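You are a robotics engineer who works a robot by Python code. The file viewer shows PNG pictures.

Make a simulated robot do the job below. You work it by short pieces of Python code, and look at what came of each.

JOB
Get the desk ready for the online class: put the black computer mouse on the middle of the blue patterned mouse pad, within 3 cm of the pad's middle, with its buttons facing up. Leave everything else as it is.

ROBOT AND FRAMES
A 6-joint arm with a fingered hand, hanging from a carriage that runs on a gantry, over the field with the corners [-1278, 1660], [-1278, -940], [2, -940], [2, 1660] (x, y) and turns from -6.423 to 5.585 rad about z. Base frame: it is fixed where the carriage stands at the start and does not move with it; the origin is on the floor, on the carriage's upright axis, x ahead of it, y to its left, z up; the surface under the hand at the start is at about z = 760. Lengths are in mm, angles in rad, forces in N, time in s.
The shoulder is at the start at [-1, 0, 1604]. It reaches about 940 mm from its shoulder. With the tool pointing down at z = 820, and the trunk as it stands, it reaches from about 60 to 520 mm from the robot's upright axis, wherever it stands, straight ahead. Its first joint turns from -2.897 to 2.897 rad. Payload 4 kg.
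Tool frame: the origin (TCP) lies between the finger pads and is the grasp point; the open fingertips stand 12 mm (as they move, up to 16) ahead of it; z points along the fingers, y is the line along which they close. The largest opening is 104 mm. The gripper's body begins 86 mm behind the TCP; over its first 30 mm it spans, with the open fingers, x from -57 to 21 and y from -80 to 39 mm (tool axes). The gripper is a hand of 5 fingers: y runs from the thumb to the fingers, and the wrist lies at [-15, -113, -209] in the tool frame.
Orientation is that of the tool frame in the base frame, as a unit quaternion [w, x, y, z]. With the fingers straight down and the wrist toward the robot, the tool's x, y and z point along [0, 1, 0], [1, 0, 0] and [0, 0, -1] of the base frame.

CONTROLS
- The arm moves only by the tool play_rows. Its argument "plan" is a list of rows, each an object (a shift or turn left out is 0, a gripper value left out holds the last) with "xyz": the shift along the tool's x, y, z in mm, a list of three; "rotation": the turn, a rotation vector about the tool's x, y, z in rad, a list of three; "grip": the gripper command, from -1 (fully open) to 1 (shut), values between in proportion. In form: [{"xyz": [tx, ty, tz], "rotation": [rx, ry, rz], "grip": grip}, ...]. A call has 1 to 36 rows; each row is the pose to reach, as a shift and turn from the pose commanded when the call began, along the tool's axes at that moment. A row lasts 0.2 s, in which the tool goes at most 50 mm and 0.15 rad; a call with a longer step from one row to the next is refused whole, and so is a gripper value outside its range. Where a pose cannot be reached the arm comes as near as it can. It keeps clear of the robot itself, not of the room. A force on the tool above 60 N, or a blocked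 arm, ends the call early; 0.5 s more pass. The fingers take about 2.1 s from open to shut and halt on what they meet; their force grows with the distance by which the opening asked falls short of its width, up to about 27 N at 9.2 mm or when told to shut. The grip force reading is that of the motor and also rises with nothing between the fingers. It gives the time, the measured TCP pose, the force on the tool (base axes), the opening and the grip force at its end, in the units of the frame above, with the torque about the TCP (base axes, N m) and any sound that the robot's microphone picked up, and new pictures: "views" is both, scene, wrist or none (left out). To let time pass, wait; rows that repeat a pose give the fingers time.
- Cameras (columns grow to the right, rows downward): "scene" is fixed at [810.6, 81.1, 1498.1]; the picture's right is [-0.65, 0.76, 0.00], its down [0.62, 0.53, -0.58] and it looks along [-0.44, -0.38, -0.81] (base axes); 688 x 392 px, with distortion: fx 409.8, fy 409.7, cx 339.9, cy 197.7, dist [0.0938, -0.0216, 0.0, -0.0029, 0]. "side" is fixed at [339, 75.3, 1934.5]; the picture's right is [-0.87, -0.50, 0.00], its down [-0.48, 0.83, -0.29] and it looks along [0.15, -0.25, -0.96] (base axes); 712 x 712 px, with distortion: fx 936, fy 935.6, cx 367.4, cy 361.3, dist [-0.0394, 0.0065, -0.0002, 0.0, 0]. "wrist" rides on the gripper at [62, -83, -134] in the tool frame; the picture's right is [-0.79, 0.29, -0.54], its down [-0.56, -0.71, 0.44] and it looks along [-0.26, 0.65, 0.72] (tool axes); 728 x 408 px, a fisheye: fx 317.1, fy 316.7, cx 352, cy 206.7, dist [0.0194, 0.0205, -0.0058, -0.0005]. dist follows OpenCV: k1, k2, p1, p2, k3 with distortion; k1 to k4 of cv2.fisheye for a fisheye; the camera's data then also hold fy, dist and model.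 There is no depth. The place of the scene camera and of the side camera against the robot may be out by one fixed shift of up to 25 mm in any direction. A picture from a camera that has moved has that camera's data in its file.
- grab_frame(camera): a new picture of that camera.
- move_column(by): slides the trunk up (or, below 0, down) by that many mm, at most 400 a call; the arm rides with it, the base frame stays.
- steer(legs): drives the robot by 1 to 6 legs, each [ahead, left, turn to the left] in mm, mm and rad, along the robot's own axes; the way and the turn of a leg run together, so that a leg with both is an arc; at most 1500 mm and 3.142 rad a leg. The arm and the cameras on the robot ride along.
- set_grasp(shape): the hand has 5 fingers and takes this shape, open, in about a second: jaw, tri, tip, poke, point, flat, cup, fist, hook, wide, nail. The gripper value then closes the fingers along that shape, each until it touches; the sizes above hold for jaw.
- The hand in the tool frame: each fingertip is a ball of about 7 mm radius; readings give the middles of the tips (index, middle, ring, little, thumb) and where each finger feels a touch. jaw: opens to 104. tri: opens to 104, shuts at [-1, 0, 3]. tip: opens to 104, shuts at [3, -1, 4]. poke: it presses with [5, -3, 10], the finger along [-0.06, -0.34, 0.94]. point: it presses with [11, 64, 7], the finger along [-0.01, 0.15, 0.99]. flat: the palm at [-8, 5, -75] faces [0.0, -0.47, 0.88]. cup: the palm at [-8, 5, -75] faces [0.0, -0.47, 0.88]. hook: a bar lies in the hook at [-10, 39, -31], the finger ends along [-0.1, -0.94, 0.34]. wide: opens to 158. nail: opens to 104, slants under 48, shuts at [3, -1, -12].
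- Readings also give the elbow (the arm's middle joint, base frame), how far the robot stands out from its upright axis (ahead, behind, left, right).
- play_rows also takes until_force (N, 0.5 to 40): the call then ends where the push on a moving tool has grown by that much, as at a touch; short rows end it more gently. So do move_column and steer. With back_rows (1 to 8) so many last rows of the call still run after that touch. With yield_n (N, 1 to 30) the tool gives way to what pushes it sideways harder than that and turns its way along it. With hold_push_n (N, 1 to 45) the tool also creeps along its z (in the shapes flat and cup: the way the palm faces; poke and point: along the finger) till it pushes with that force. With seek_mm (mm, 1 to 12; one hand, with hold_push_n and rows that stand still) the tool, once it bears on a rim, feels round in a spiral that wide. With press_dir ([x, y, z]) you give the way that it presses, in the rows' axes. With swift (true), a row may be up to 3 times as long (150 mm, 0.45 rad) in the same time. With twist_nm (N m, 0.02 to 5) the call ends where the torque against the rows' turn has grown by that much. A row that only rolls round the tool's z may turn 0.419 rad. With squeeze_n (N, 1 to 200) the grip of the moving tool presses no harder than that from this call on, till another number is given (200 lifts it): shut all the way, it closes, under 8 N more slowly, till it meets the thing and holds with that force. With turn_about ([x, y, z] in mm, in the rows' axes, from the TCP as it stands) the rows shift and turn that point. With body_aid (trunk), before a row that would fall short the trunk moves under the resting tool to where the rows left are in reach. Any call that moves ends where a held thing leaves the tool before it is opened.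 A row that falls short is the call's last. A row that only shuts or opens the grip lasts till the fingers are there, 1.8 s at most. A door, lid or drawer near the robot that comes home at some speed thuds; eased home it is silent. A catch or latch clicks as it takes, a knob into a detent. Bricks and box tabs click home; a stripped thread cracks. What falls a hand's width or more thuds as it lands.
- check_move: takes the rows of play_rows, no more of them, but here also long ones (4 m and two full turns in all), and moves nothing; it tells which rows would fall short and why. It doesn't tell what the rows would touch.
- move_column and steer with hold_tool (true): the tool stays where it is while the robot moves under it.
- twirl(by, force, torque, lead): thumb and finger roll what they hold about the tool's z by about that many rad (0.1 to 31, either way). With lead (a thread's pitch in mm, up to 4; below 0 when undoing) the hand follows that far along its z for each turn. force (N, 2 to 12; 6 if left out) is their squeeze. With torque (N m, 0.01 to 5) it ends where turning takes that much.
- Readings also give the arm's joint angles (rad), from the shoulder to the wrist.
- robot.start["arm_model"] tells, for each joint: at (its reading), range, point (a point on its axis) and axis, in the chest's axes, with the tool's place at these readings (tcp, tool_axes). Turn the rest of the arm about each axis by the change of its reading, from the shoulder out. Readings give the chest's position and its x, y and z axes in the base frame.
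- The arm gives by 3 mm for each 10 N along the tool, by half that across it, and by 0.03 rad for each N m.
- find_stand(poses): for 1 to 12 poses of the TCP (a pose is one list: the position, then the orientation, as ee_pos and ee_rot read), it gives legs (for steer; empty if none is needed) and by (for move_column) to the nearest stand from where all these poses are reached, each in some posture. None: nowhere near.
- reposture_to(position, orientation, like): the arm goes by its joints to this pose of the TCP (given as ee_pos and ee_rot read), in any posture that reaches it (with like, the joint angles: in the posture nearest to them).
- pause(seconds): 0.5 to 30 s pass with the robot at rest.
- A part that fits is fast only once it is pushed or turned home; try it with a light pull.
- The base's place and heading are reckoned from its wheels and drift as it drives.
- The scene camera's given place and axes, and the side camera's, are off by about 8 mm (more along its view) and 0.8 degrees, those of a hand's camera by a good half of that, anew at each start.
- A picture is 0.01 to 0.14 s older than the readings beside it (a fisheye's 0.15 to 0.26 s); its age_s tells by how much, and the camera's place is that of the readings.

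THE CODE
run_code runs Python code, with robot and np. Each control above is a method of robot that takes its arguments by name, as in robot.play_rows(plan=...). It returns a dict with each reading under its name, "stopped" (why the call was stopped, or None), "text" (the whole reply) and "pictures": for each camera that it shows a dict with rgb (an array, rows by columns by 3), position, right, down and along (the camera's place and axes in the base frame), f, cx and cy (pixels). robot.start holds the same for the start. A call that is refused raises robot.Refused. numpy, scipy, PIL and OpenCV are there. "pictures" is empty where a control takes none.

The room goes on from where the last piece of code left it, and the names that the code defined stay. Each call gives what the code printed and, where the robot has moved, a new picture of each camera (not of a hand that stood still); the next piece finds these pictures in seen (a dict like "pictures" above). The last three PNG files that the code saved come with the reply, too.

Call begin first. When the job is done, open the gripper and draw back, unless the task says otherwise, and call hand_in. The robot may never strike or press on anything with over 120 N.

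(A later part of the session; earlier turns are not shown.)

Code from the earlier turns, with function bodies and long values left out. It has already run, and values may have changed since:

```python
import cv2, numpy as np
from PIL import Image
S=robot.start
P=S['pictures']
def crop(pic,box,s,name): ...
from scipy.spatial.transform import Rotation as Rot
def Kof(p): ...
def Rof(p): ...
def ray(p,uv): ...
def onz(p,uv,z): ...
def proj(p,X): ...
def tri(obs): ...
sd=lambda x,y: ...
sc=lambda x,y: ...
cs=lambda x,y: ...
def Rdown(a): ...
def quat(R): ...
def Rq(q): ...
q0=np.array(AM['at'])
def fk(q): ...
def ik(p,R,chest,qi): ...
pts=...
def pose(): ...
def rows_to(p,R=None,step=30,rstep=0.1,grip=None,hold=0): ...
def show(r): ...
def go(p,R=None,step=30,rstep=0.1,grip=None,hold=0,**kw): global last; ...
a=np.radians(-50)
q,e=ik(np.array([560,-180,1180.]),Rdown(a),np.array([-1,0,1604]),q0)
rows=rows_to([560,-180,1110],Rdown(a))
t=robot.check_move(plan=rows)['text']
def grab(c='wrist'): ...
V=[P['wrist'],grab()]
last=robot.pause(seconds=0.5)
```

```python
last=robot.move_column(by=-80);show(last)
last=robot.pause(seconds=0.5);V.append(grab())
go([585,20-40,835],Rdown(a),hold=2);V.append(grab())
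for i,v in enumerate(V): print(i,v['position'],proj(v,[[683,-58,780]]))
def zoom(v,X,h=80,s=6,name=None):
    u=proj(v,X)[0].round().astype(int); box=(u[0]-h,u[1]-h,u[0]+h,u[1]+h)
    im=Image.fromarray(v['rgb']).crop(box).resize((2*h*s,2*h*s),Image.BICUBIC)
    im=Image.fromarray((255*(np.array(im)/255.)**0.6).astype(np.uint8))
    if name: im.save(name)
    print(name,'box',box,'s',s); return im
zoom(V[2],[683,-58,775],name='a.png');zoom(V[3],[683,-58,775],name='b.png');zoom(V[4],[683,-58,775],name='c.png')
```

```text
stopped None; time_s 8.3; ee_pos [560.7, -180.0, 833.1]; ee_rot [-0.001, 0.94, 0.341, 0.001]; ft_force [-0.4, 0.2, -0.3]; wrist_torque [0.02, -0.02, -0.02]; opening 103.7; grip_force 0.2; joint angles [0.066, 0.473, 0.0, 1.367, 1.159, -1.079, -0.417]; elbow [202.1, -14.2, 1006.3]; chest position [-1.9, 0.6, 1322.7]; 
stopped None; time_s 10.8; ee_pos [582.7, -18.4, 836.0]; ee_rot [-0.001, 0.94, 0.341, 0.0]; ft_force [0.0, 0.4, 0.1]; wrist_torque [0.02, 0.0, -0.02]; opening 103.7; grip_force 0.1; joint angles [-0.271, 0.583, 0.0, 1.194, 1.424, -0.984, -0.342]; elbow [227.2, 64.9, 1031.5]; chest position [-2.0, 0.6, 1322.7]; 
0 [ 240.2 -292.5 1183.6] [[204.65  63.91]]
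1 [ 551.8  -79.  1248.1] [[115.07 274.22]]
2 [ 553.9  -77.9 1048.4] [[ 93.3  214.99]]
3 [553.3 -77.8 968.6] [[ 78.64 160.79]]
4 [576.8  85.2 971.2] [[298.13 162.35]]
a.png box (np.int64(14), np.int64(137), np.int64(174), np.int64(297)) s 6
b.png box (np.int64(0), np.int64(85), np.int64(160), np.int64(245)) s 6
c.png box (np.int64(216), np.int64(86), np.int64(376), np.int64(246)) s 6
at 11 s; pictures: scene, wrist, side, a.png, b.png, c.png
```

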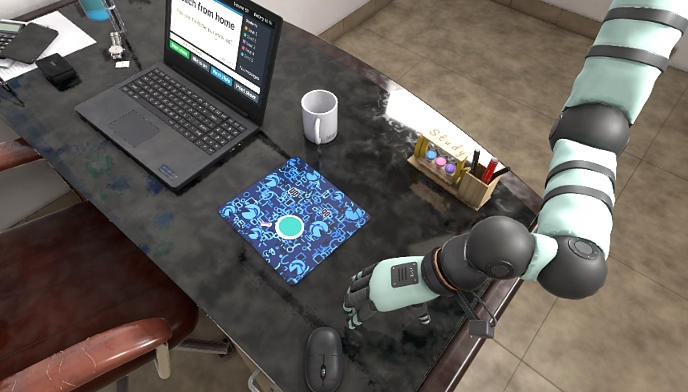

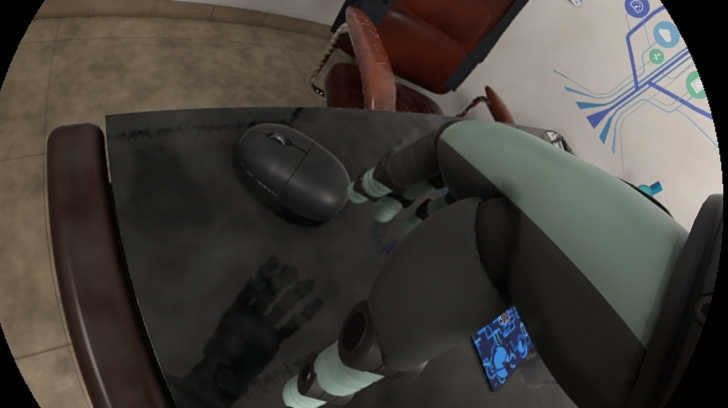

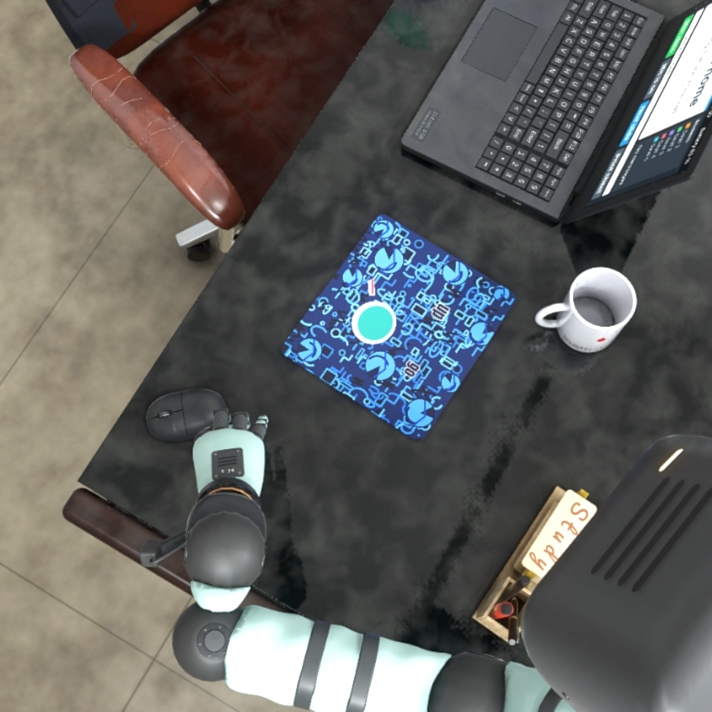

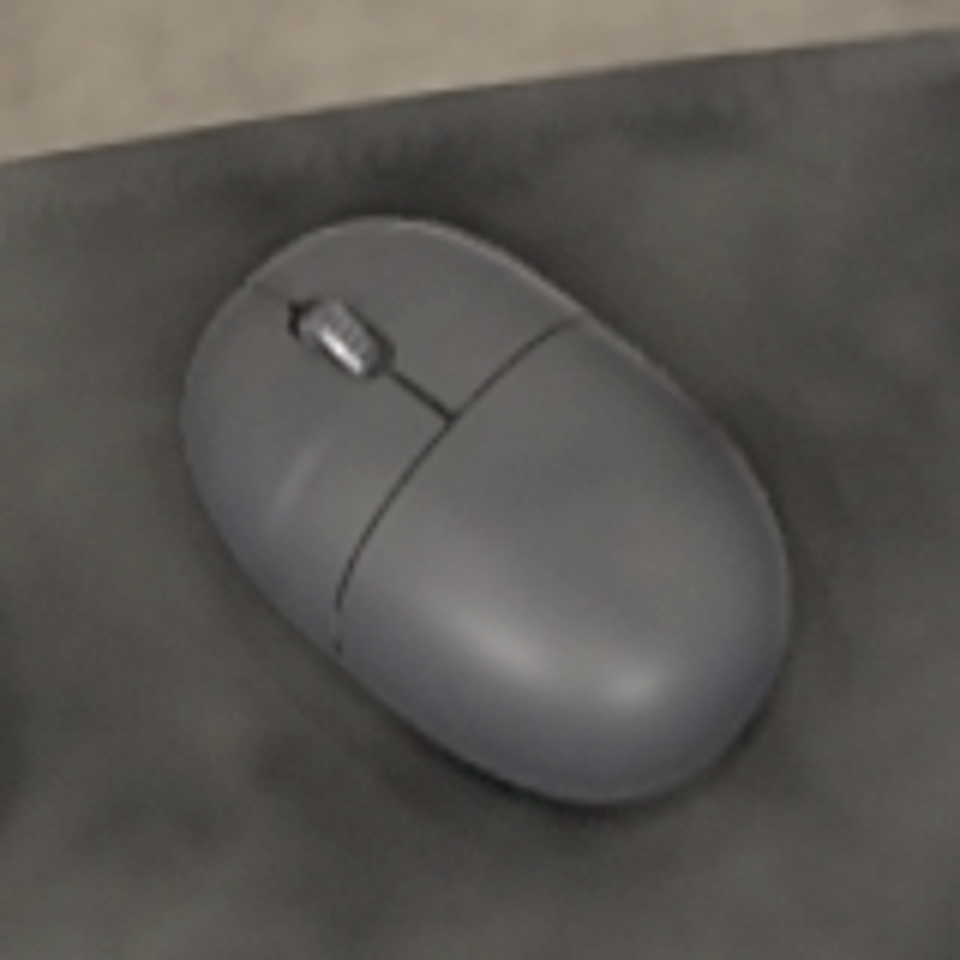

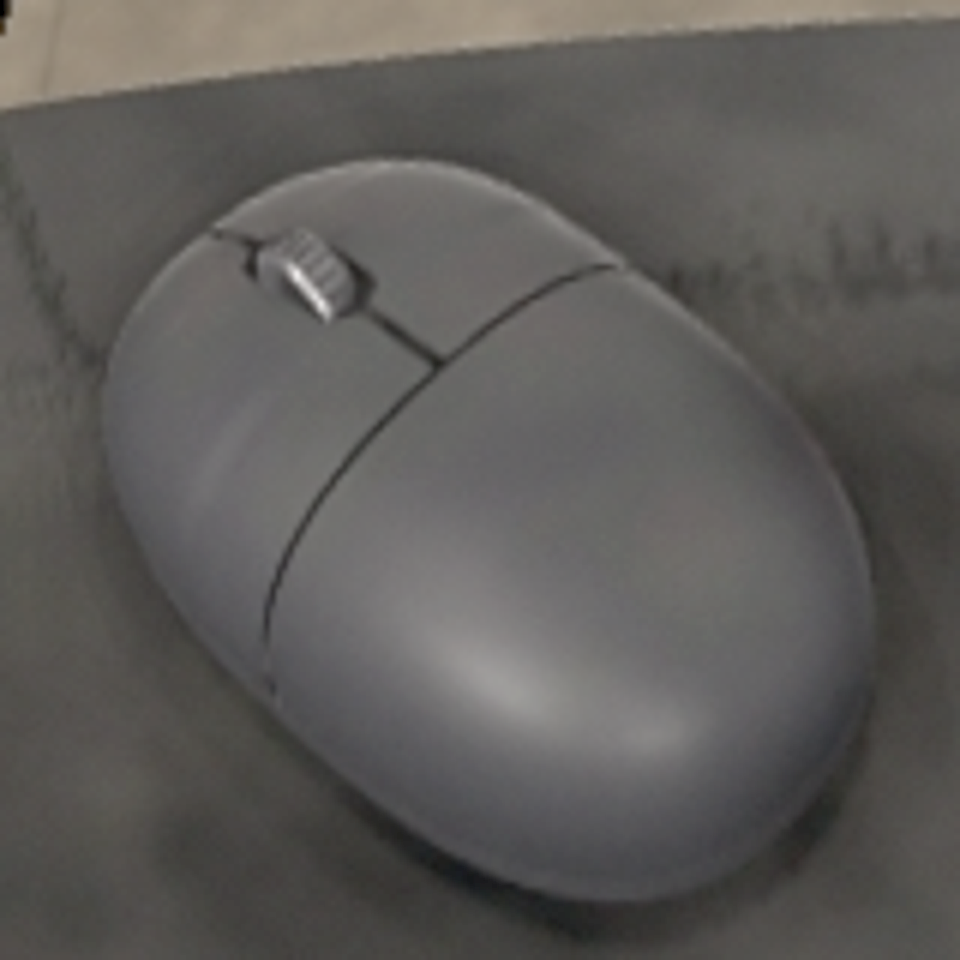

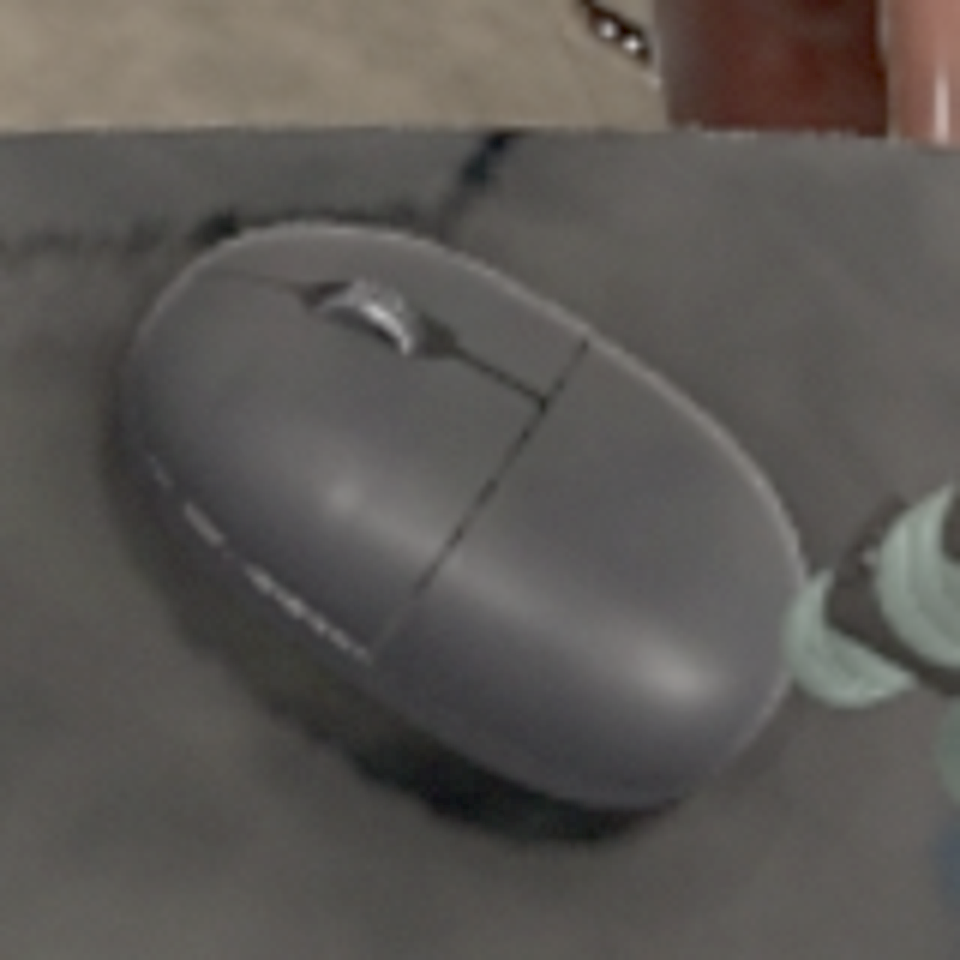

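```python
za=lambda x,y:(14+x/6-.5,137+y/6-.5)
zb=lambda x,y:(0+x/6-.5,85+y/6-.5)
zc=lambda x,y:(216+x/6-.5,86+y/6-.5)
print('T',tri([(V[2],za(453,420)),(V[3],zb(443,367)),(V[4],zc(547,405))]))
print('wheelrear',tri([(V[2],za(390,370)),(V[3],zb(368,310)),(V[4],zc(455,352))]))
print('wheelfront',tri([(V[2],za(290,308)),(V[3],zb(250,243)),(V[4],zc(300,292))]))
print('seam side',tri([(V[2],za(340,655)),(V[3],zb(273,695)),(V[4],zc(372,660))]))
go([672,-70,840],Rdown(a),hold=2);V.append(grab())
zoom(V[5],[683,-58,775],h=110,s=4,name='a.png')
print(last['fingertips'])
```

```text
T (array([682.1, -56.9, 797. ]), [0.6, 0.4, 1.0])
wheelrear (array([692.9, -48.6, 794.2]), [0.5, 0.3, 0.7])
wheelfront (array([708.8, -33.9, 788.1]), [0.5, 0.6, 1.1])
seam side (array([662.4, -32.8, 773.2]), [1.1, 0.8, 1.9])
stopped None; time_s 12.4; ee_pos [673.3, -69.9, 841.2]; ee_rot [-0.001, 0.94, 0.341, 0.0]; ft_force [-0.1, 0.0, -0.3]; wrist_torque [0.0, 0.02, -0.02]; opening 103.7; grip_force 0.0; joint angles [-0.122, 0.81, 0.0, 0.749, 0.983, -0.92, 0.017]; elbow [295.2, 36.8, 1089.2]; chest position [-2.0, 0.6, 1322.7]; 
a.png box (np.int64(169), np.int64(179), np.int64(389), np.int64(399)) s 4
[[11.1, 57.8, 2.8], [-9.6, 58.9, 3.3], [-31.3, 59.5, 0.2], [-54.5, 54.9, -18.4], [0.0, -57.9, 1.9]]
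at 12 s; pictures: scene, wrist, side, a.png
```

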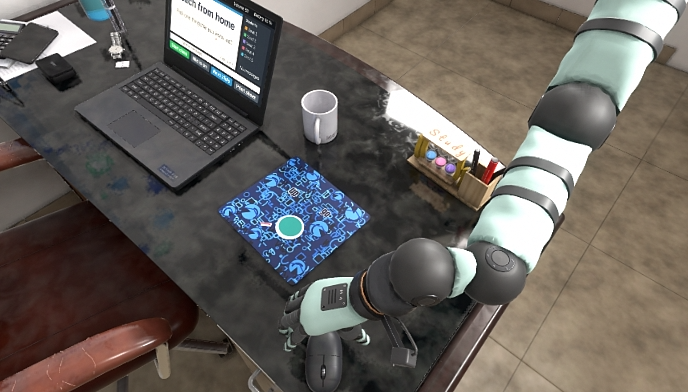

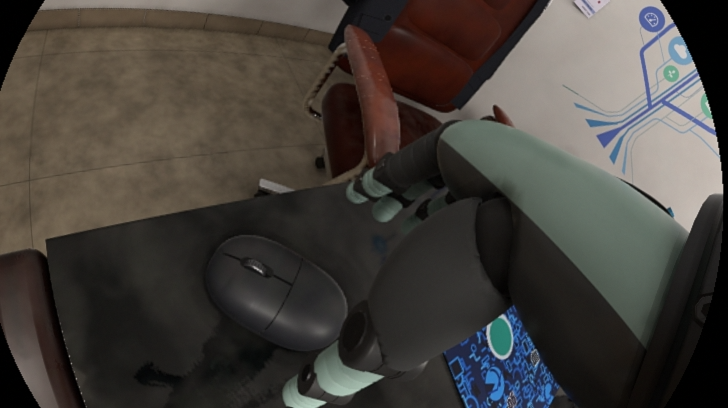

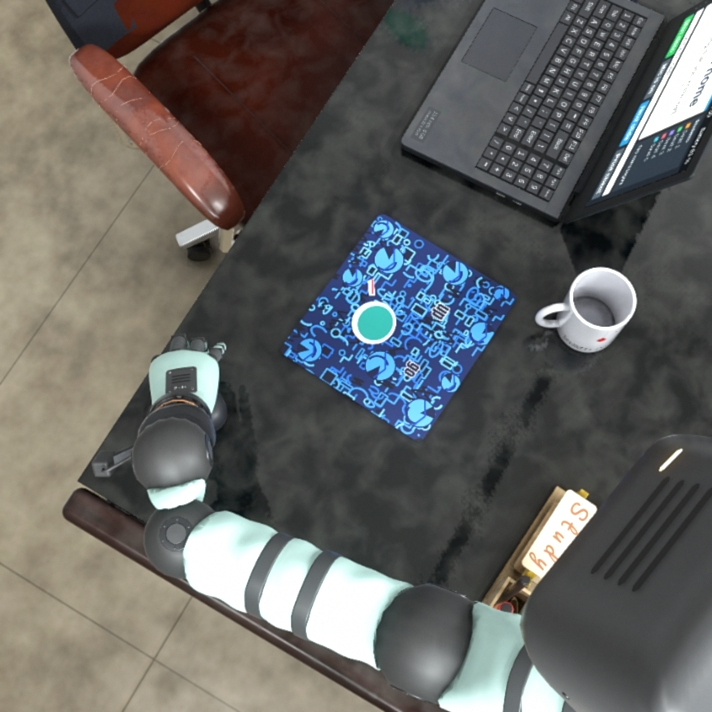

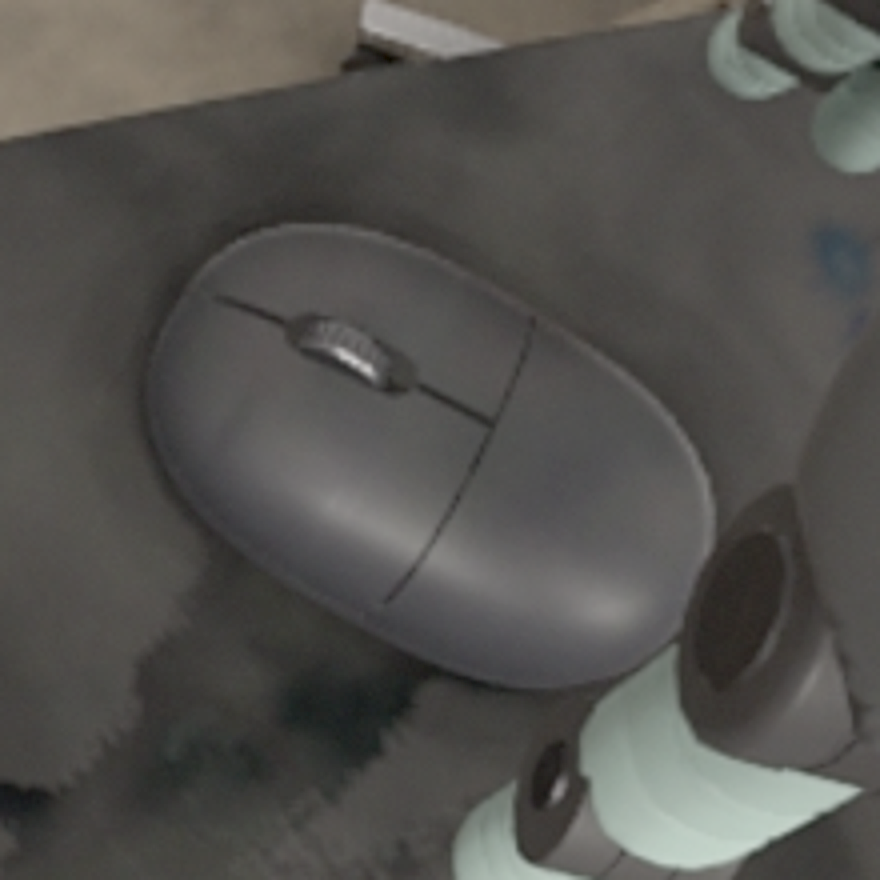

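```python
zd=lambda x,y:(169+x/4-.5,179+y/4-.5)
T=tri([(V[2],za(453,420)),(V[3],zb(443,367)),(V[4],zc(547,405)),(V[5],zd(494,425))]);print('T',T)
print('wf',tri([(V[2],za(290,308)),(V[3],zb(250,243)),(V[4],zc(300,292)),(V[5],zd(285,323))]))
print('corner',tri([(V[1],(19,250)),(V[4],(106,115)),(V[5],(46,239))]))
print('padc4',tri([(V[0],(238,129)),(V[1],(212,294)),(V[2],(248,249))]))
print('disc',tri([(V[0],(260,194)),(V[1],(288,327)),(V[5],(499.5,338))]))
print('red',tri([(V[0],(288,198)),(V[1],(302,302)),(V[2],(373,267))]))
p,R=pose()
print(proj(V[5],[p+R@np.array(t) for t in last['fingertips']]))
ax=np.array([np.cos(np.radians(40.7)),np.sin(np.radians(40.7)),0])
G=np.array([682,-57,0])-7*ax; print(G)
a=np.radians(40.7-90)
go([G[0],G[1],815],Rdown(a),step=15,grip=-0.75,hold=3)
print(last['fingertips'])
```

```text
T (array([681.3, -56.8, 797.8]), [1.0, 0.6, 0.9, 0.8])
wf (array([708.1, -33.9, 788.8]), [0.8, 0.7, 1.1, 0.6])
corner (array([757.3,  83.1, 764.6]), [1.7, 0.6, 1.1])
padc4 (array([ 622.9, -192.8,  754.9]), [2.1, 2.3, 4.3])
disc (array([ 527.5, -288.8,  762.1]), [3.1, 3.4, 2.6])
red (array([ 559.7, -334.3,  754.3]), [0.7, 2.4, 2.7])
[[360.39 187.83]
 [384.76 205.03]
 [411.73 220.27]
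 [454.09 232.87]
 [310.46 372.61]]
[676.69 -61.56   0.  ]
stopped None; time_s 13.7; ee_pos [676.3, -63.8, 815.1]; ee_rot [0.002, 0.937, 0.348, 0.001]; ft_force [-0.2, 1.3, -0.4]; wrist_torque [0.02, -0.01, 0.0]; opening 91.5; grip_force 0.0; joint angles [-0.126, 0.806, 0.0, 0.665, 0.885, -0.86, 0.127]; elbow [295.9, 35.0, 1088.2]; chest position [-2.0, 0.6, 1322.7]; 
[[9.9, 49.6, 4.9], [-9.9, 54.0, 4.2], [-30.7, 53.7, -0.6], [-54.2, 49.9, -16.3], [0.5, -52.5, 2.5]]
at 14 s; pictures: scene, wrist, side
```

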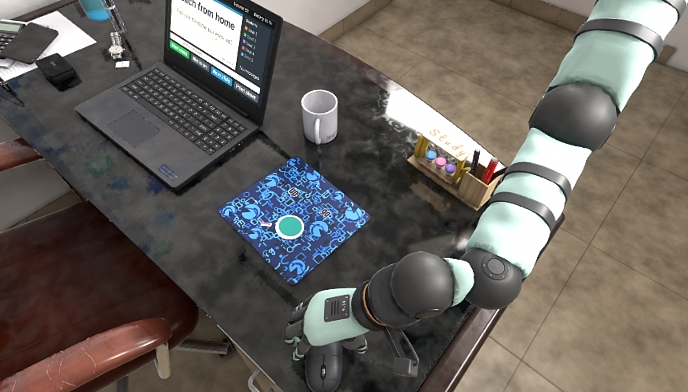

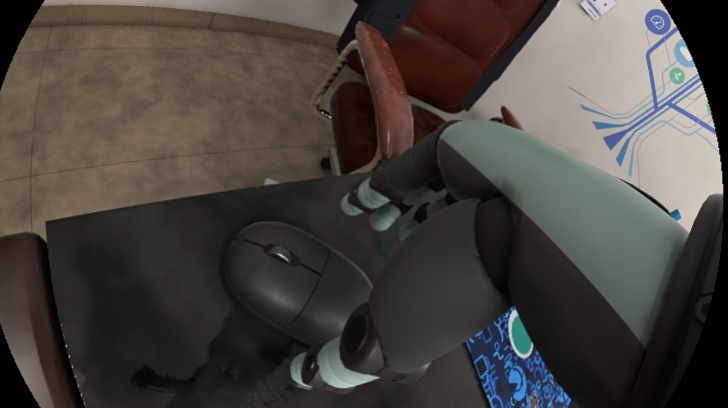

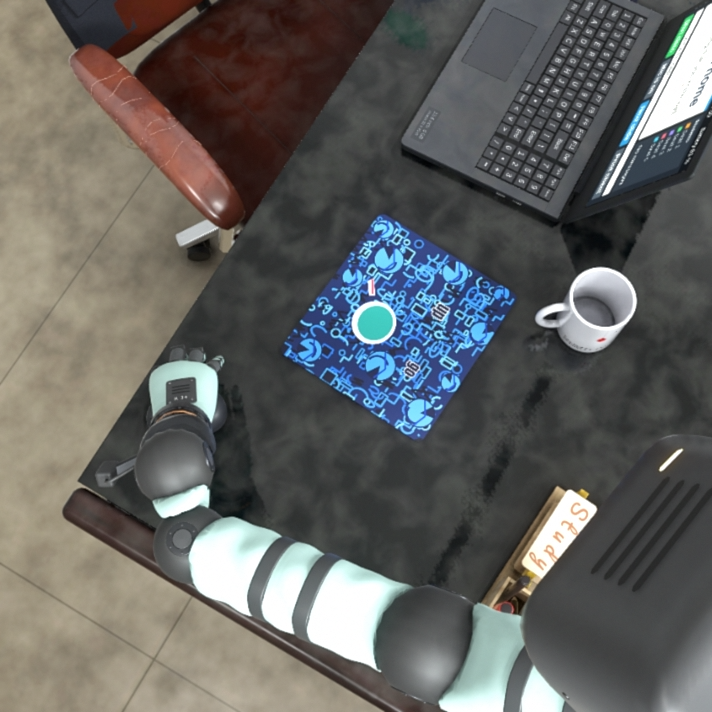

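```python
go([G[0],G[1],785],Rdown(a),step=10,until_force=4)
if not last['stopped']:
    go([G[0],G[1],766],Rdown(a),step=2,until_force=3)
print(last['text'])
```

```text
stopped None; time_s 15.3; ee_pos [677.8, -61.7, 785.6]; ee_rot [0.002, 0.937, 0.348, 0.001]; ft_force [0.2, 0.0, 0.3]; wrist_torque [-0.02, 0.0, -0.02]; opening 91.6; grip_force 0.1; joint angles [-0.117, 0.841, 0.0, 0.492, 0.77, -0.766, 0.274]; elbow [302.7, 37.4, 1100.0]; chest position [-1.9, 0.6, 1322.7]; 
stopped stopped in row 9: the force on the tool changed by as much as was asked; the commanded pose now lies on the row's line, as far along as the tool got; time_s 17.6; ee_pos [675.5, -61.1, 772.5]; ee_rot [-0.001, 0.937, 0.35, 0.0]; ft_force [-0.3, -1.3, 0.7]; wrist_torque [-0.03, -0.01, -0.03]; opening 88.5; grip_force 0.0; joint angles [-0.112, 0.862, 0.0, 0.408, 0.723, -0.726, 0.332]; elbow [306.1, 34.9, 1107.4]; chest position [-1.9, 0.6, 1322.7]; 
time_s: 17.6
ee_pos: [675.5, -61.1, 772.5]
ee_rot: [-0.001, 0.937, 0.35, 0.0]
ft_force: [-0.3, -1.3, 0.7]
wrist_torque: [-0.03, -0.01, -0.03]
opening: 88.5
grip_force: 0.0
shape: jaw
fingertips: [[10.1, 54.2, 2.6], [-9.9, 54.0, 4.2], [-30.7, 53.7, -0.6], [-54.2, 49.9, -16.3], [0.3, -52.4, 2.9]]
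touch: [-, [-11.1, 54.0, 11.8], -, -, -]
joint angles: [-0.112, 0.862, 0.0, 0.408, 0.723, -0.726, 0.332]
elbow: [306.1, 34.9, 1107.4]
joints allow a turn about the tool's z of: [0.0, -1.222]
trunk travel left (down, up): [-274.0, 324.0]
robot x, y, heading: [0.3, 3.3, -0.004]
stands out: [732.0, 94.0, 113.0, 144.0]
chest position: [-1.9, 0.6, 1322.7]
chest axes: [[1.0, 0.0, 0.0001], [0.0, 1.0, 0.0], [-0.0001, 0.0, 1.0]]
stopped in row 9: the force on the tool changed by as much as was asked; the commanded pose now lies on the row's line, as far along as the tool got
at 18 s; pictures: scene, wrist, side
```

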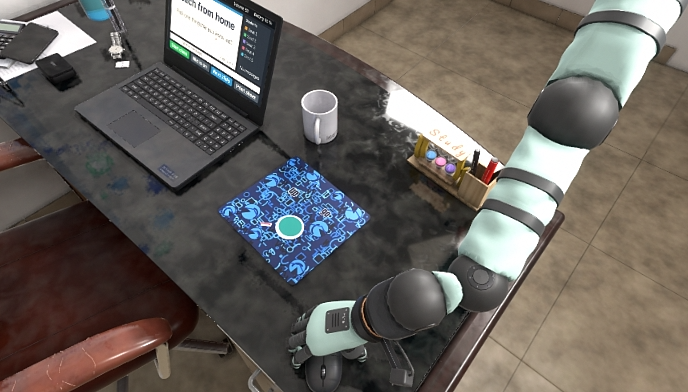

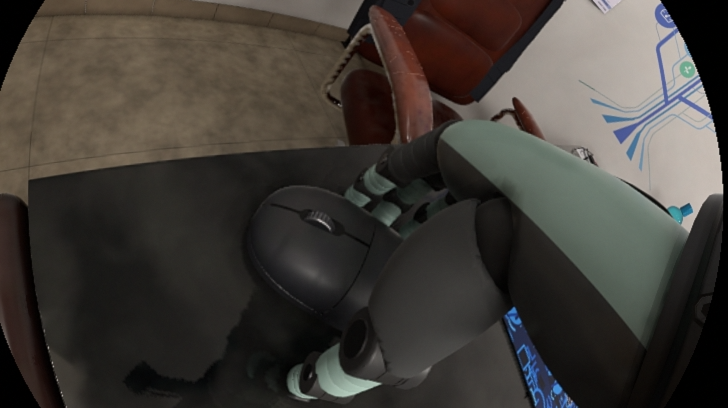

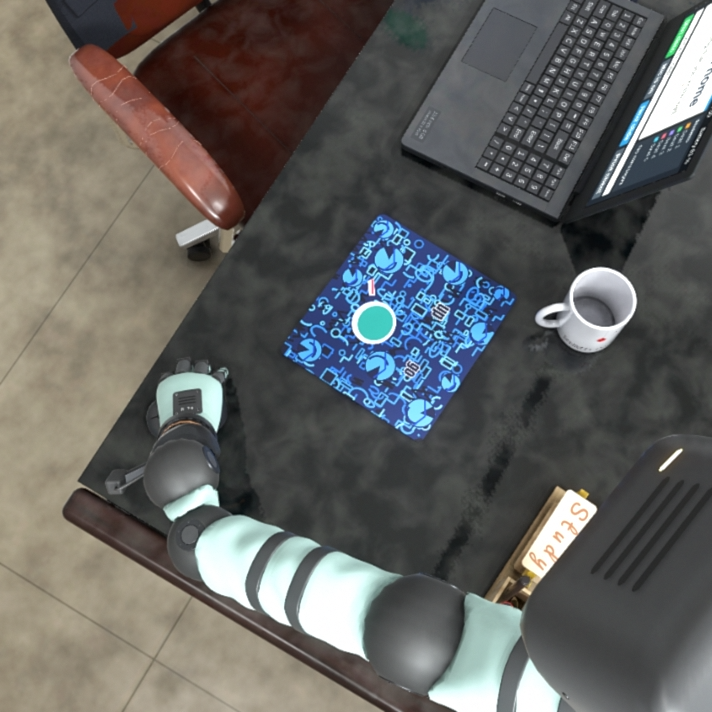

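```python
last=robot.play_rows(plan=[{'xyz':[0,0,-3]}]*2);show(last)
last=robot.play_rows(plan=[{'grip':g} for g in (-0.65,-0.55,-0.45,-0.4,-0.4)],squeeze_n=12);show(last);print(last['fingertips'],last.get('touch'))
last=robot.play_rows(plan=[{'grip':g} for g in (-0.3,-0.2,-0.1,0.0,0.2,1,1,1)],squeeze_n=12);print(last['text'])
```

```text
stopped None; time_s 18.1; ee_pos [676.6, -60.9, 774.5]; ee_rot [-0.001, 0.937, 0.349, 0.001]; ft_force [0.6, 0.2, 0.7]; wrist_torque [0.0, 0.03, 0.04]; opening 88.6; grip_force 0.1; joint angles [-0.113, 0.855, 0.0, 0.436, 0.735, -0.742, 0.316]; elbow [305.3, 35.2, 1106.6]; chest position [-1.9, 0.6, 1322.7]; 
stopped None; time_s 20.0; ee_pos [676.4, -60.7, 774.2]; ee_rot [-0.002, 0.937, 0.349, 0.0]; ft_force [0.5, -0.2, 0.0]; wrist_torque [-0.01, 0.01, 0.0]; opening 72.5; grip_force 0.0; joint angles [-0.113, 0.855, 0.0, 0.435, 0.735, -0.742, 0.316]; elbow [305.3, 35.2, 1106.6]; chest position [-2.0, 0.6, 1322.7]; 
[[10.1, 43.9, 3.5], [-9.8, 44.5, 3.2], [-30.0, 44.1, -0.8], [-51.6, 41.4, -13.1], [0.2, -44.6, 3.4]] None
time_s: 22.4
ee_pos: [676.3, -60.7, 774.1]
ee_rot: [-0.001, 0.937, 0.349, -0.001]
ft_force: [0.6, -0.7, -0.4]
mean force: [0.3, -0.1, -0.14]
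wrist_torque: [-0.05, 0.01, -0.01]
opening: 54.7
grip_force: 11.9
shape: jaw
fingertips: [[8.8, 35.2, 3.8], [-10.3, 37.0, 3.1], [-28.4, 35.8, 0.2], [-50.3, 30.3, -12.0], [-0.9, -33.6, 3.1]]
touch: [[8.5, 31.3, 2.2], [-10.6, 31.4, 3.9], [-27.3, 29.7, 2.0], -, [-1.2, -29.7, 3.1]]
joint angles: [-0.113, 0.855, 0.0, 0.433, 0.735, -0.742, 0.318]
elbow: [305.3, 35.2, 1106.6]
joints allow a turn about the tool's z of: [0.0, -1.396]
trunk travel left (down, up): [-274.0, 324.0]
robot x, y, heading: [0.3, 3.3, -0.004]
stands out: [729.0, 94.0, 114.0, 133.0]
chest position: [-2.0, 0.6, 1322.7]
chest axes: [[1.0, 0.0, 0.0], [0.0, 1.0, 0.0], [0.0, 0.0, 1.0]]
at 22 s; pictures: scene, wrist, side
```

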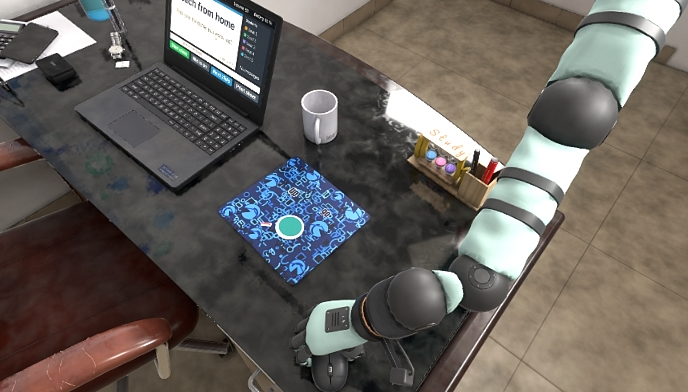

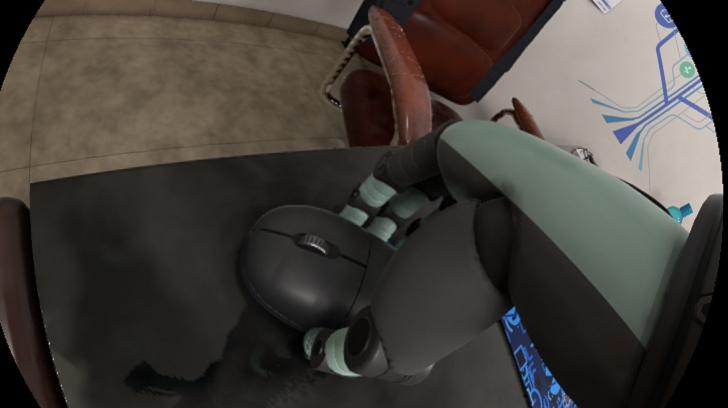

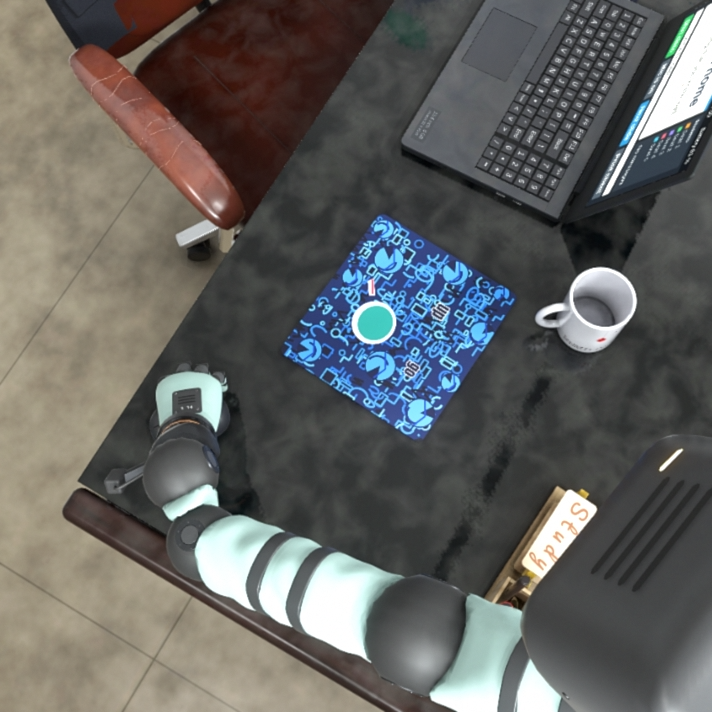

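```python
Wg=grab()
last=robot.play_rows(plan=[{'xyz':[0,0,-z]} for z in (2,5,9,14,20,20,20,20)]);print(last['text'])
Wl=grab()
im=np.hstack([Wg['rgb'][170:390,210:430],Wl['rgb'][170:390,210:430]])
Image.fromarray((255*(im/255.)**0.6).astype(np.uint8)).resize((1320,660),Image.BICUBIC).save('a.png')
```

```text
time_s: 24.1
ee_pos: [675.7, -59.1, 794.5]
ee_rot: [-0.002, 0.937, 0.349, -0.001]
ft_force: [-1.0, -0.6, -0.4]
mean force: [-0.48, 0.06, -0.76]
wrist_torque: [0.01, -0.04, 0.0]
opening: 54.6
grip_force: 11.9
shape: jaw
fingertips: [[8.8, 35.2, 3.8], [-10.3, 37.0, 3.1], [-29.4, 34.3, -0.7], [-50.3, 30.3, -12.0], [-0.9, -33.6, 3.1]]
touch: [[7.8, 30.9, 1.6], [-10.3, 32.0, 3.8], [-27.5, 29.2, 1.9], -, [-0.8, -29.4, 2.5]]
joint angles: [-0.12, 0.826, 0.0, 0.56, 0.806, -0.812, 0.225]
elbow: [298.2, 35.4, 1097.3]
joints allow a turn about the tool's z of: [0.0, -1.396]
trunk travel left (down, up): [-274.0, 324.0]
robot x, y, heading: [0.3, 3.3, -0.004]
stands out: [729.0, 94.0, 118.0, 132.0]
chest position: [-2.0, 0.6, 1322.7]
chest axes: [[1.0, 0.0, -0.0001], [0.0, 1.0, 0.0], [0.0001, 0.0, 1.0]]
at 24 s; pictures: scene, wrist, side, a.png
```

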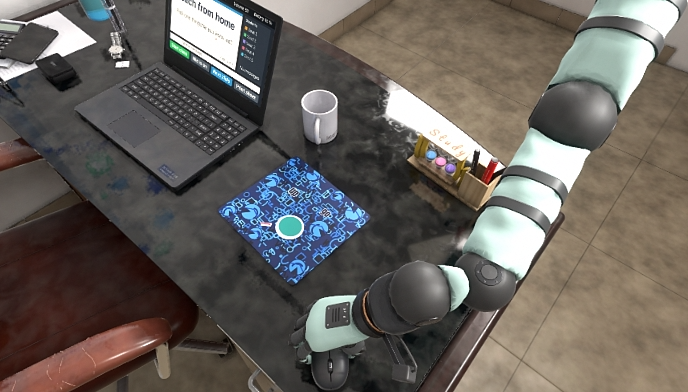

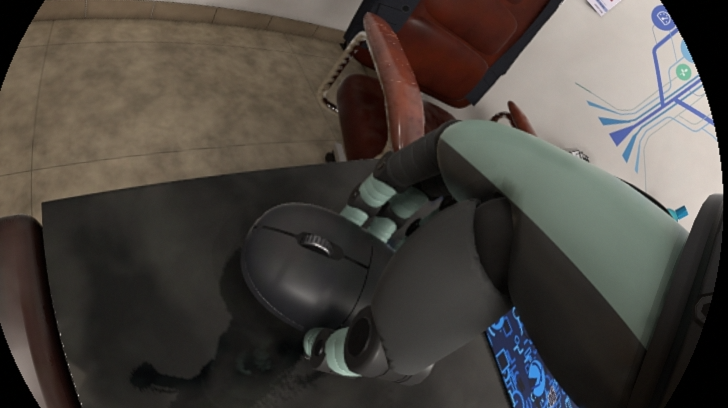

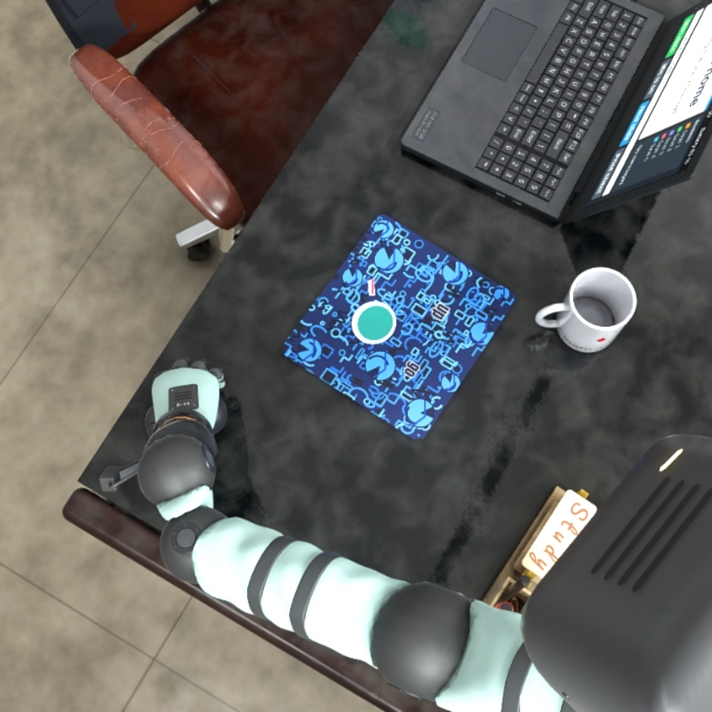

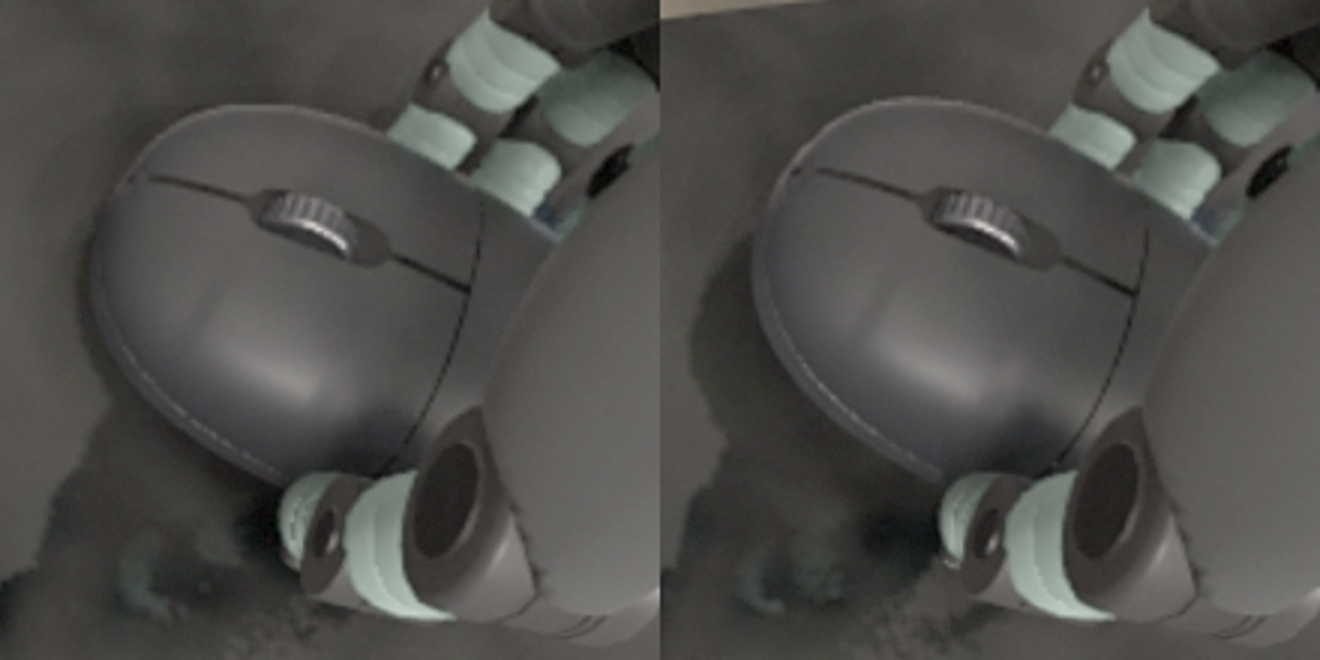

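```python
def center(p,c,z=763):
    X=np.array([onz(p,u,z) for u in c]); return X.mean(0).round(1),[round(float(np.linalg.norm(X[i]-X[i-1]))) for i in range(4)]
ks=['c1','c2','c3','c4']
for j,n in enumerate(['side','scene','wrist']): print(n,center(P[n],[pts[k][j] for k in ks]))
print('pen red',tri([(P['side'],(503,609)),(P['scene'],(495,159))]),'pen',tri([(P['side'],(513,641)),(P['scene'],(508,169))]))
print('sign',tri([(P['side'],(582,497)),(P['scene'],(428,124))]))
for dz in (-280,-220):
    ch=np.array([-2,0,1604+dz])
    for p in ([590,-185,810],[502,-308,810],[502,-308,776]):
        q,e=ik(np.array(p),Rdown(a),ch,np.array(last['joint angles'])); k=fk(q)[2]+ch
        print(dz,p,round(e,1),q,k[3].round(),k[4].round())
```

```text
Traceback (most recent call last):
  File "code14", line 5, in <module>
    for j,n in enumerate(['side','scene','wrist']): print(n,center(P[n],[pts[k][j] for k in ks]))
                                                                         ~~~^^^
IndexError: only integers, slices (`:`), ellipsis (`...`), numpy.newaxis (`None`) and integer or boolean arrays are valid indices
at 24 s; pictures: none, as the robot has not moved
```

```python
CS={'side':[sd(440,48),sd(995,380),sd(600,970),sd(38,603)],'scene':[sc(48,265),sc(360,38),sc(668,288),sc(350,568)],'wrist':[(346,209),(292,318),(153,213),(238,129)]}
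for n in CS: print(n,center(P[n],CS[n]))
print('pen red',tri([(P['side'],(503,609)),(P['scene'],(495,159))]),'pen',tri([(P['side'],(513,641)),(P['scene'],(508,169))]))
print('sign',tri([(P['side'],(582,497)),(P['scene'],(428,124))]))
for dz in (-280,-220):
    ch=np.array([-2,0,1604+dz])
    for p in ([590,-185,810],[502,-308,810],[502,-308,776]):
        q,e=ik(np.array(p),Rdown(a),ch,np.array(last['joint angles'])); k=fk(q)[2]+ch
        print(dz,p,round(e,1),q,k[3].round(),k[4].round())
```

```text
side (array([ 508.2, -303.5,  763. ]), [241, 222, 243, 220])
scene (array([ 506.1, -310. ,  763. ]), [245, 225, 250, 224])
wrist (array([ 499.5, -308. ,  763. ]), [240, 226, 242, 214])
pen red (array([233. , -30.3, 908.9]), [0.6, 0.6]) pen (array([203.8,  -7.6, 871.8]), [1.2, 1.2])
sign (array([ 210. , -187.4,  882.6]), [1.8, 1.8])
-280 [590, -185, 810] 0.0 [ 0.09  0.52  0.    1.19  0.92 -1.02 -0.18] [ 216.  -20. 1016.] [ 464.  -42. 1013.]
-280 [502, -308, 810] 0.0 [ 0.41  0.36  0.    1.44  0.65 -1.12 -0.23] [152. -66. 986.] [ 380. -164. 1005.]
-280 [502, -308, 776] 0.0 [ 0.42  0.34  0.    1.36  0.53 -1.04 -0.11] [145. -66. 982.] [ 372. -168.  977.]
-220 [590, -185, 810] 0.0 [ 0.11  0.5   0.    1.02  0.71 -0.89  0.05] [ 209.  -24. 1072.] [ 451.  -52. 1022.]
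-220 [502, -308, 810] 0.0 [ 0.43  0.34  0.    1.28  0.46 -0.97 -0.03] [ 143.  -67. 1042.] [ 367. -171. 1016.]
-220 [502, -308, 776] 0.0 [ 0.44  0.34  0.    1.16  0.39 -0.87  0.04] [ 145.  -70. 1043.] [ 364. -174.  990.]
at 24 s; pictures: none, as the robot has not moved
```

```python
last=robot.move_column(by=70);show(last)
C=np.array([504,-306,0.]); TG=C-3*ax
t=robot.check_move(plan=rows_to([TG[0],TG[1],815],Rdown(a),step=15))['text'];print(t)
if 'would fall short' not in t and not last['stopped']:
    go([TG[0],TG[1],815],Rdown(a),step=15,hold=3)
    print(last['touch'])
```

```text
stopped None; time_s 25.5; ee_pos [675.7, -60.8, 863.7]; ee_rot [-0.002, 0.937, 0.349, -0.001]; ft_force [0.3, -0.6, -1.6]; wrist_torque [0.02, -0.02, 0.01]; opening 54.2; grip_force 12.0; joint angles [-0.12, 0.824, 0.0, 0.564, 0.806, -0.813, 0.223]; elbow [298.4, 33.9, 1162.3]; chest position [-1.3, -0.6, 1393.1]; 
every row is in reach
fingertips at the last pose, as now bent (base frame): [[532.0, -328.0, 812.0], [519.0, -342.0, 812.0], [503.0, -353.0, 816.0], [485.0, -364.0, 828.0], [481.0, -281.0, 813.0]]
stopped None; time_s 30.4; ee_pos [501.6, -307.0, 815.5]; ee_rot [0.001, 0.937, 0.349, 0.001]; ft_force [-0.4, 0.8, -0.8]; wrist_torque [0.03, 0.0, 0.01]; opening 53.9; grip_force 12.0; joint angles [0.435, 0.332, 0.0, 1.278, 0.445, -0.956, -0.026]; elbow [140.7, -67.9, 1049.7]; chest position [-1.3, -0.6, 1393.1]; 
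[[7.1, 30.8, 1.4], [-10.0, 32.1, 5.3], [-27.3, 28.6, 1.6], None, [-0.1, -29.0, 1.9]]
at 30 s; pictures: scene, wrist, side
```

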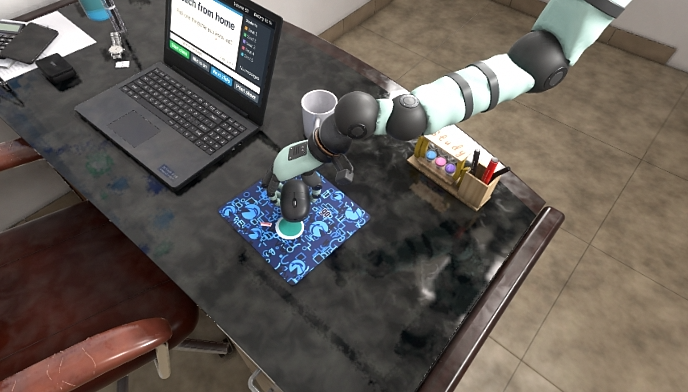

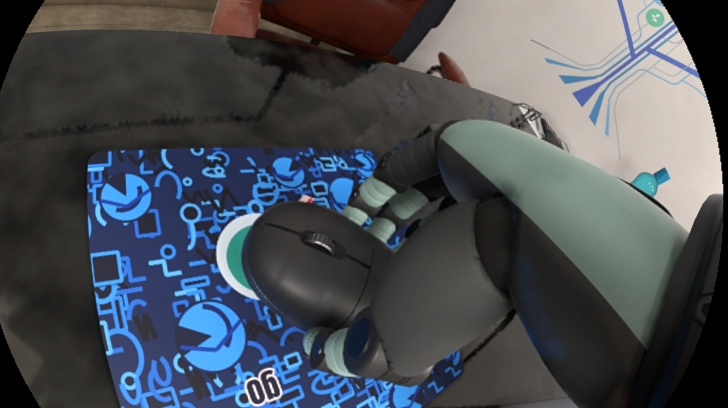

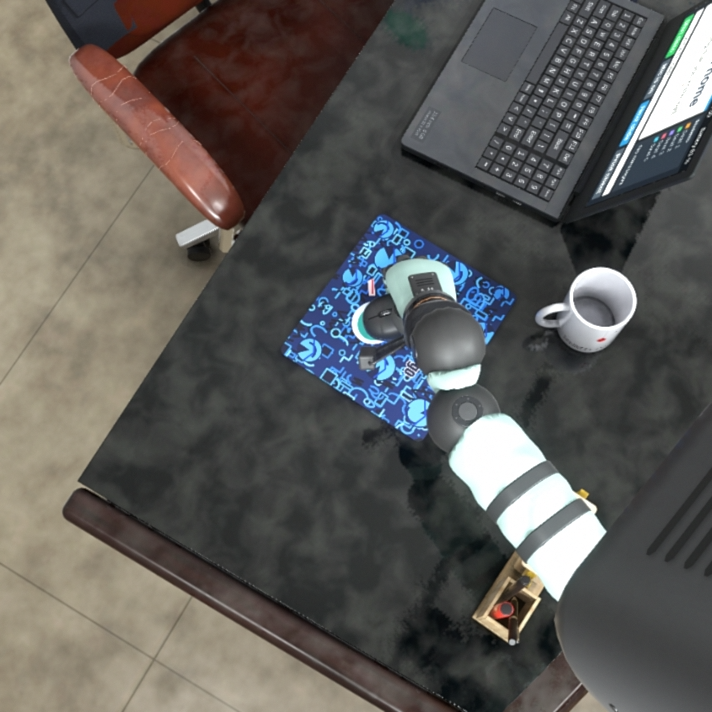

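```python
W=grab()
cS=center(P['side'],CS['side'])[0]
est=[]
for us,uw in ((sd(567,677),(263,387)),(sd(38,603),(87,153)),(sd(443,662),(210,336)),(sd(157,602),(126,197))):
    e=onz(W,uw,763.5)-onz(P['side'],us,763.5)+cS; est.append(e); print(e)
C=np.mean(est,0); TG=C-2*ax; print(C,TG)
assert np.linalg.norm(C[:2]-[504,-306])<12
go([TG[0],TG[1],788],Rdown(a),step=6,hold=1)
go([TG[0],TG[1],772],Rdown(a),step=1.5,until_force=2.5)
print(last['text'])
```

```text
[ 505.19 -302.11  763.  ]
[ 510.51 -301.38  763.  ]
[ 506.24 -300.86  763.  ]
[ 508.16 -303.75  763.  ]
[ 507.53 -302.02  763.  ] [ 506.01 -303.33  763.  ]
stopped None; time_s 31.7; ee_pos [506.6, -302.6, 787.9]; ee_rot [0.001, 0.937, 0.349, 0.001]; ft_force [-0.4, -0.6, -1.3]; wrist_torque [-0.01, 0.02, 0.01]; opening 53.9; grip_force 11.3; joint angles [0.429, 0.346, 0.0, 1.169, 0.4, -0.871, 0.035]; elbow [150.2, -67.3, 1049.1]; chest position [-1.3, -0.6, 1393.1]; 
stopped stopped in row 10: the force on the tool changed by as much as was asked; the commanded pose now lies on the row's line, as far along as the tool got; time_s 34.2; ee_pos [507.5, -302.7, 776.3]; ee_rot [-0.001, 0.938, 0.347, -0.001]; ft_force [0.7, -0.2, 0.3]; wrist_torque [-0.03, -0.03, -0.02]; opening 54.1; grip_force 12.3; joint angles [0.433, 0.36, 0.0, 1.115, 0.386, -0.84, 0.058]; elbow [150.7, -68.3, 1052.9]; chest position [-1.3, -0.6, 1393.1]; 
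time_s: 34.2
ee_pos: [507.5, -302.7, 776.3]
ee_rot: [-0.001, 0.938, 0.347, -0.001]
ft_force: [0.7, -0.2, 0.3]
wrist_torque: [-0.03, -0.03, -0.02]
opening: 54.1
grip_force: 12.3
shape: jaw
fingertips: [[8.8, 35.2, 3.8], [-10.3, 37.0, 3.1], [-29.4, 34.3, -0.7], [-50.3, 30.3, -12.0], [-1.0, -33.7, 2.7]]
touch: [[8.1, 30.0, 2.7], [-9.8, 30.9, 4.1], [-26.9, 29.4, 1.4], -, [-1.3, -28.5, 1.3]]
joint angles: [0.433, 0.36, 0.0, 1.115, 0.386, -0.84, 0.058]
elbow: [150.7, -68.3, 1052.9]
joints allow a turn about the tool's z of: [0.698, -1.222]
trunk travel left (down, up): [-343.0, 255.0]
robot x, y, heading: [0.3, 3.3, -0.004]
stands out: [559.0, 94.0, 94.0, 377.0]
chest position: [-1.3, -0.6, 1393.1]
chest axes: [[1.0, 0.0, 0.0], [0.0, 1.0, 0.0], [0.0, 0.0, 1.0]]
stopped in row 10: the force on the tool changed by as much as was asked; the commanded pose now lies on the row's line, as far along as the tool got
at 34 s; pictures: scene, wrist, side
```

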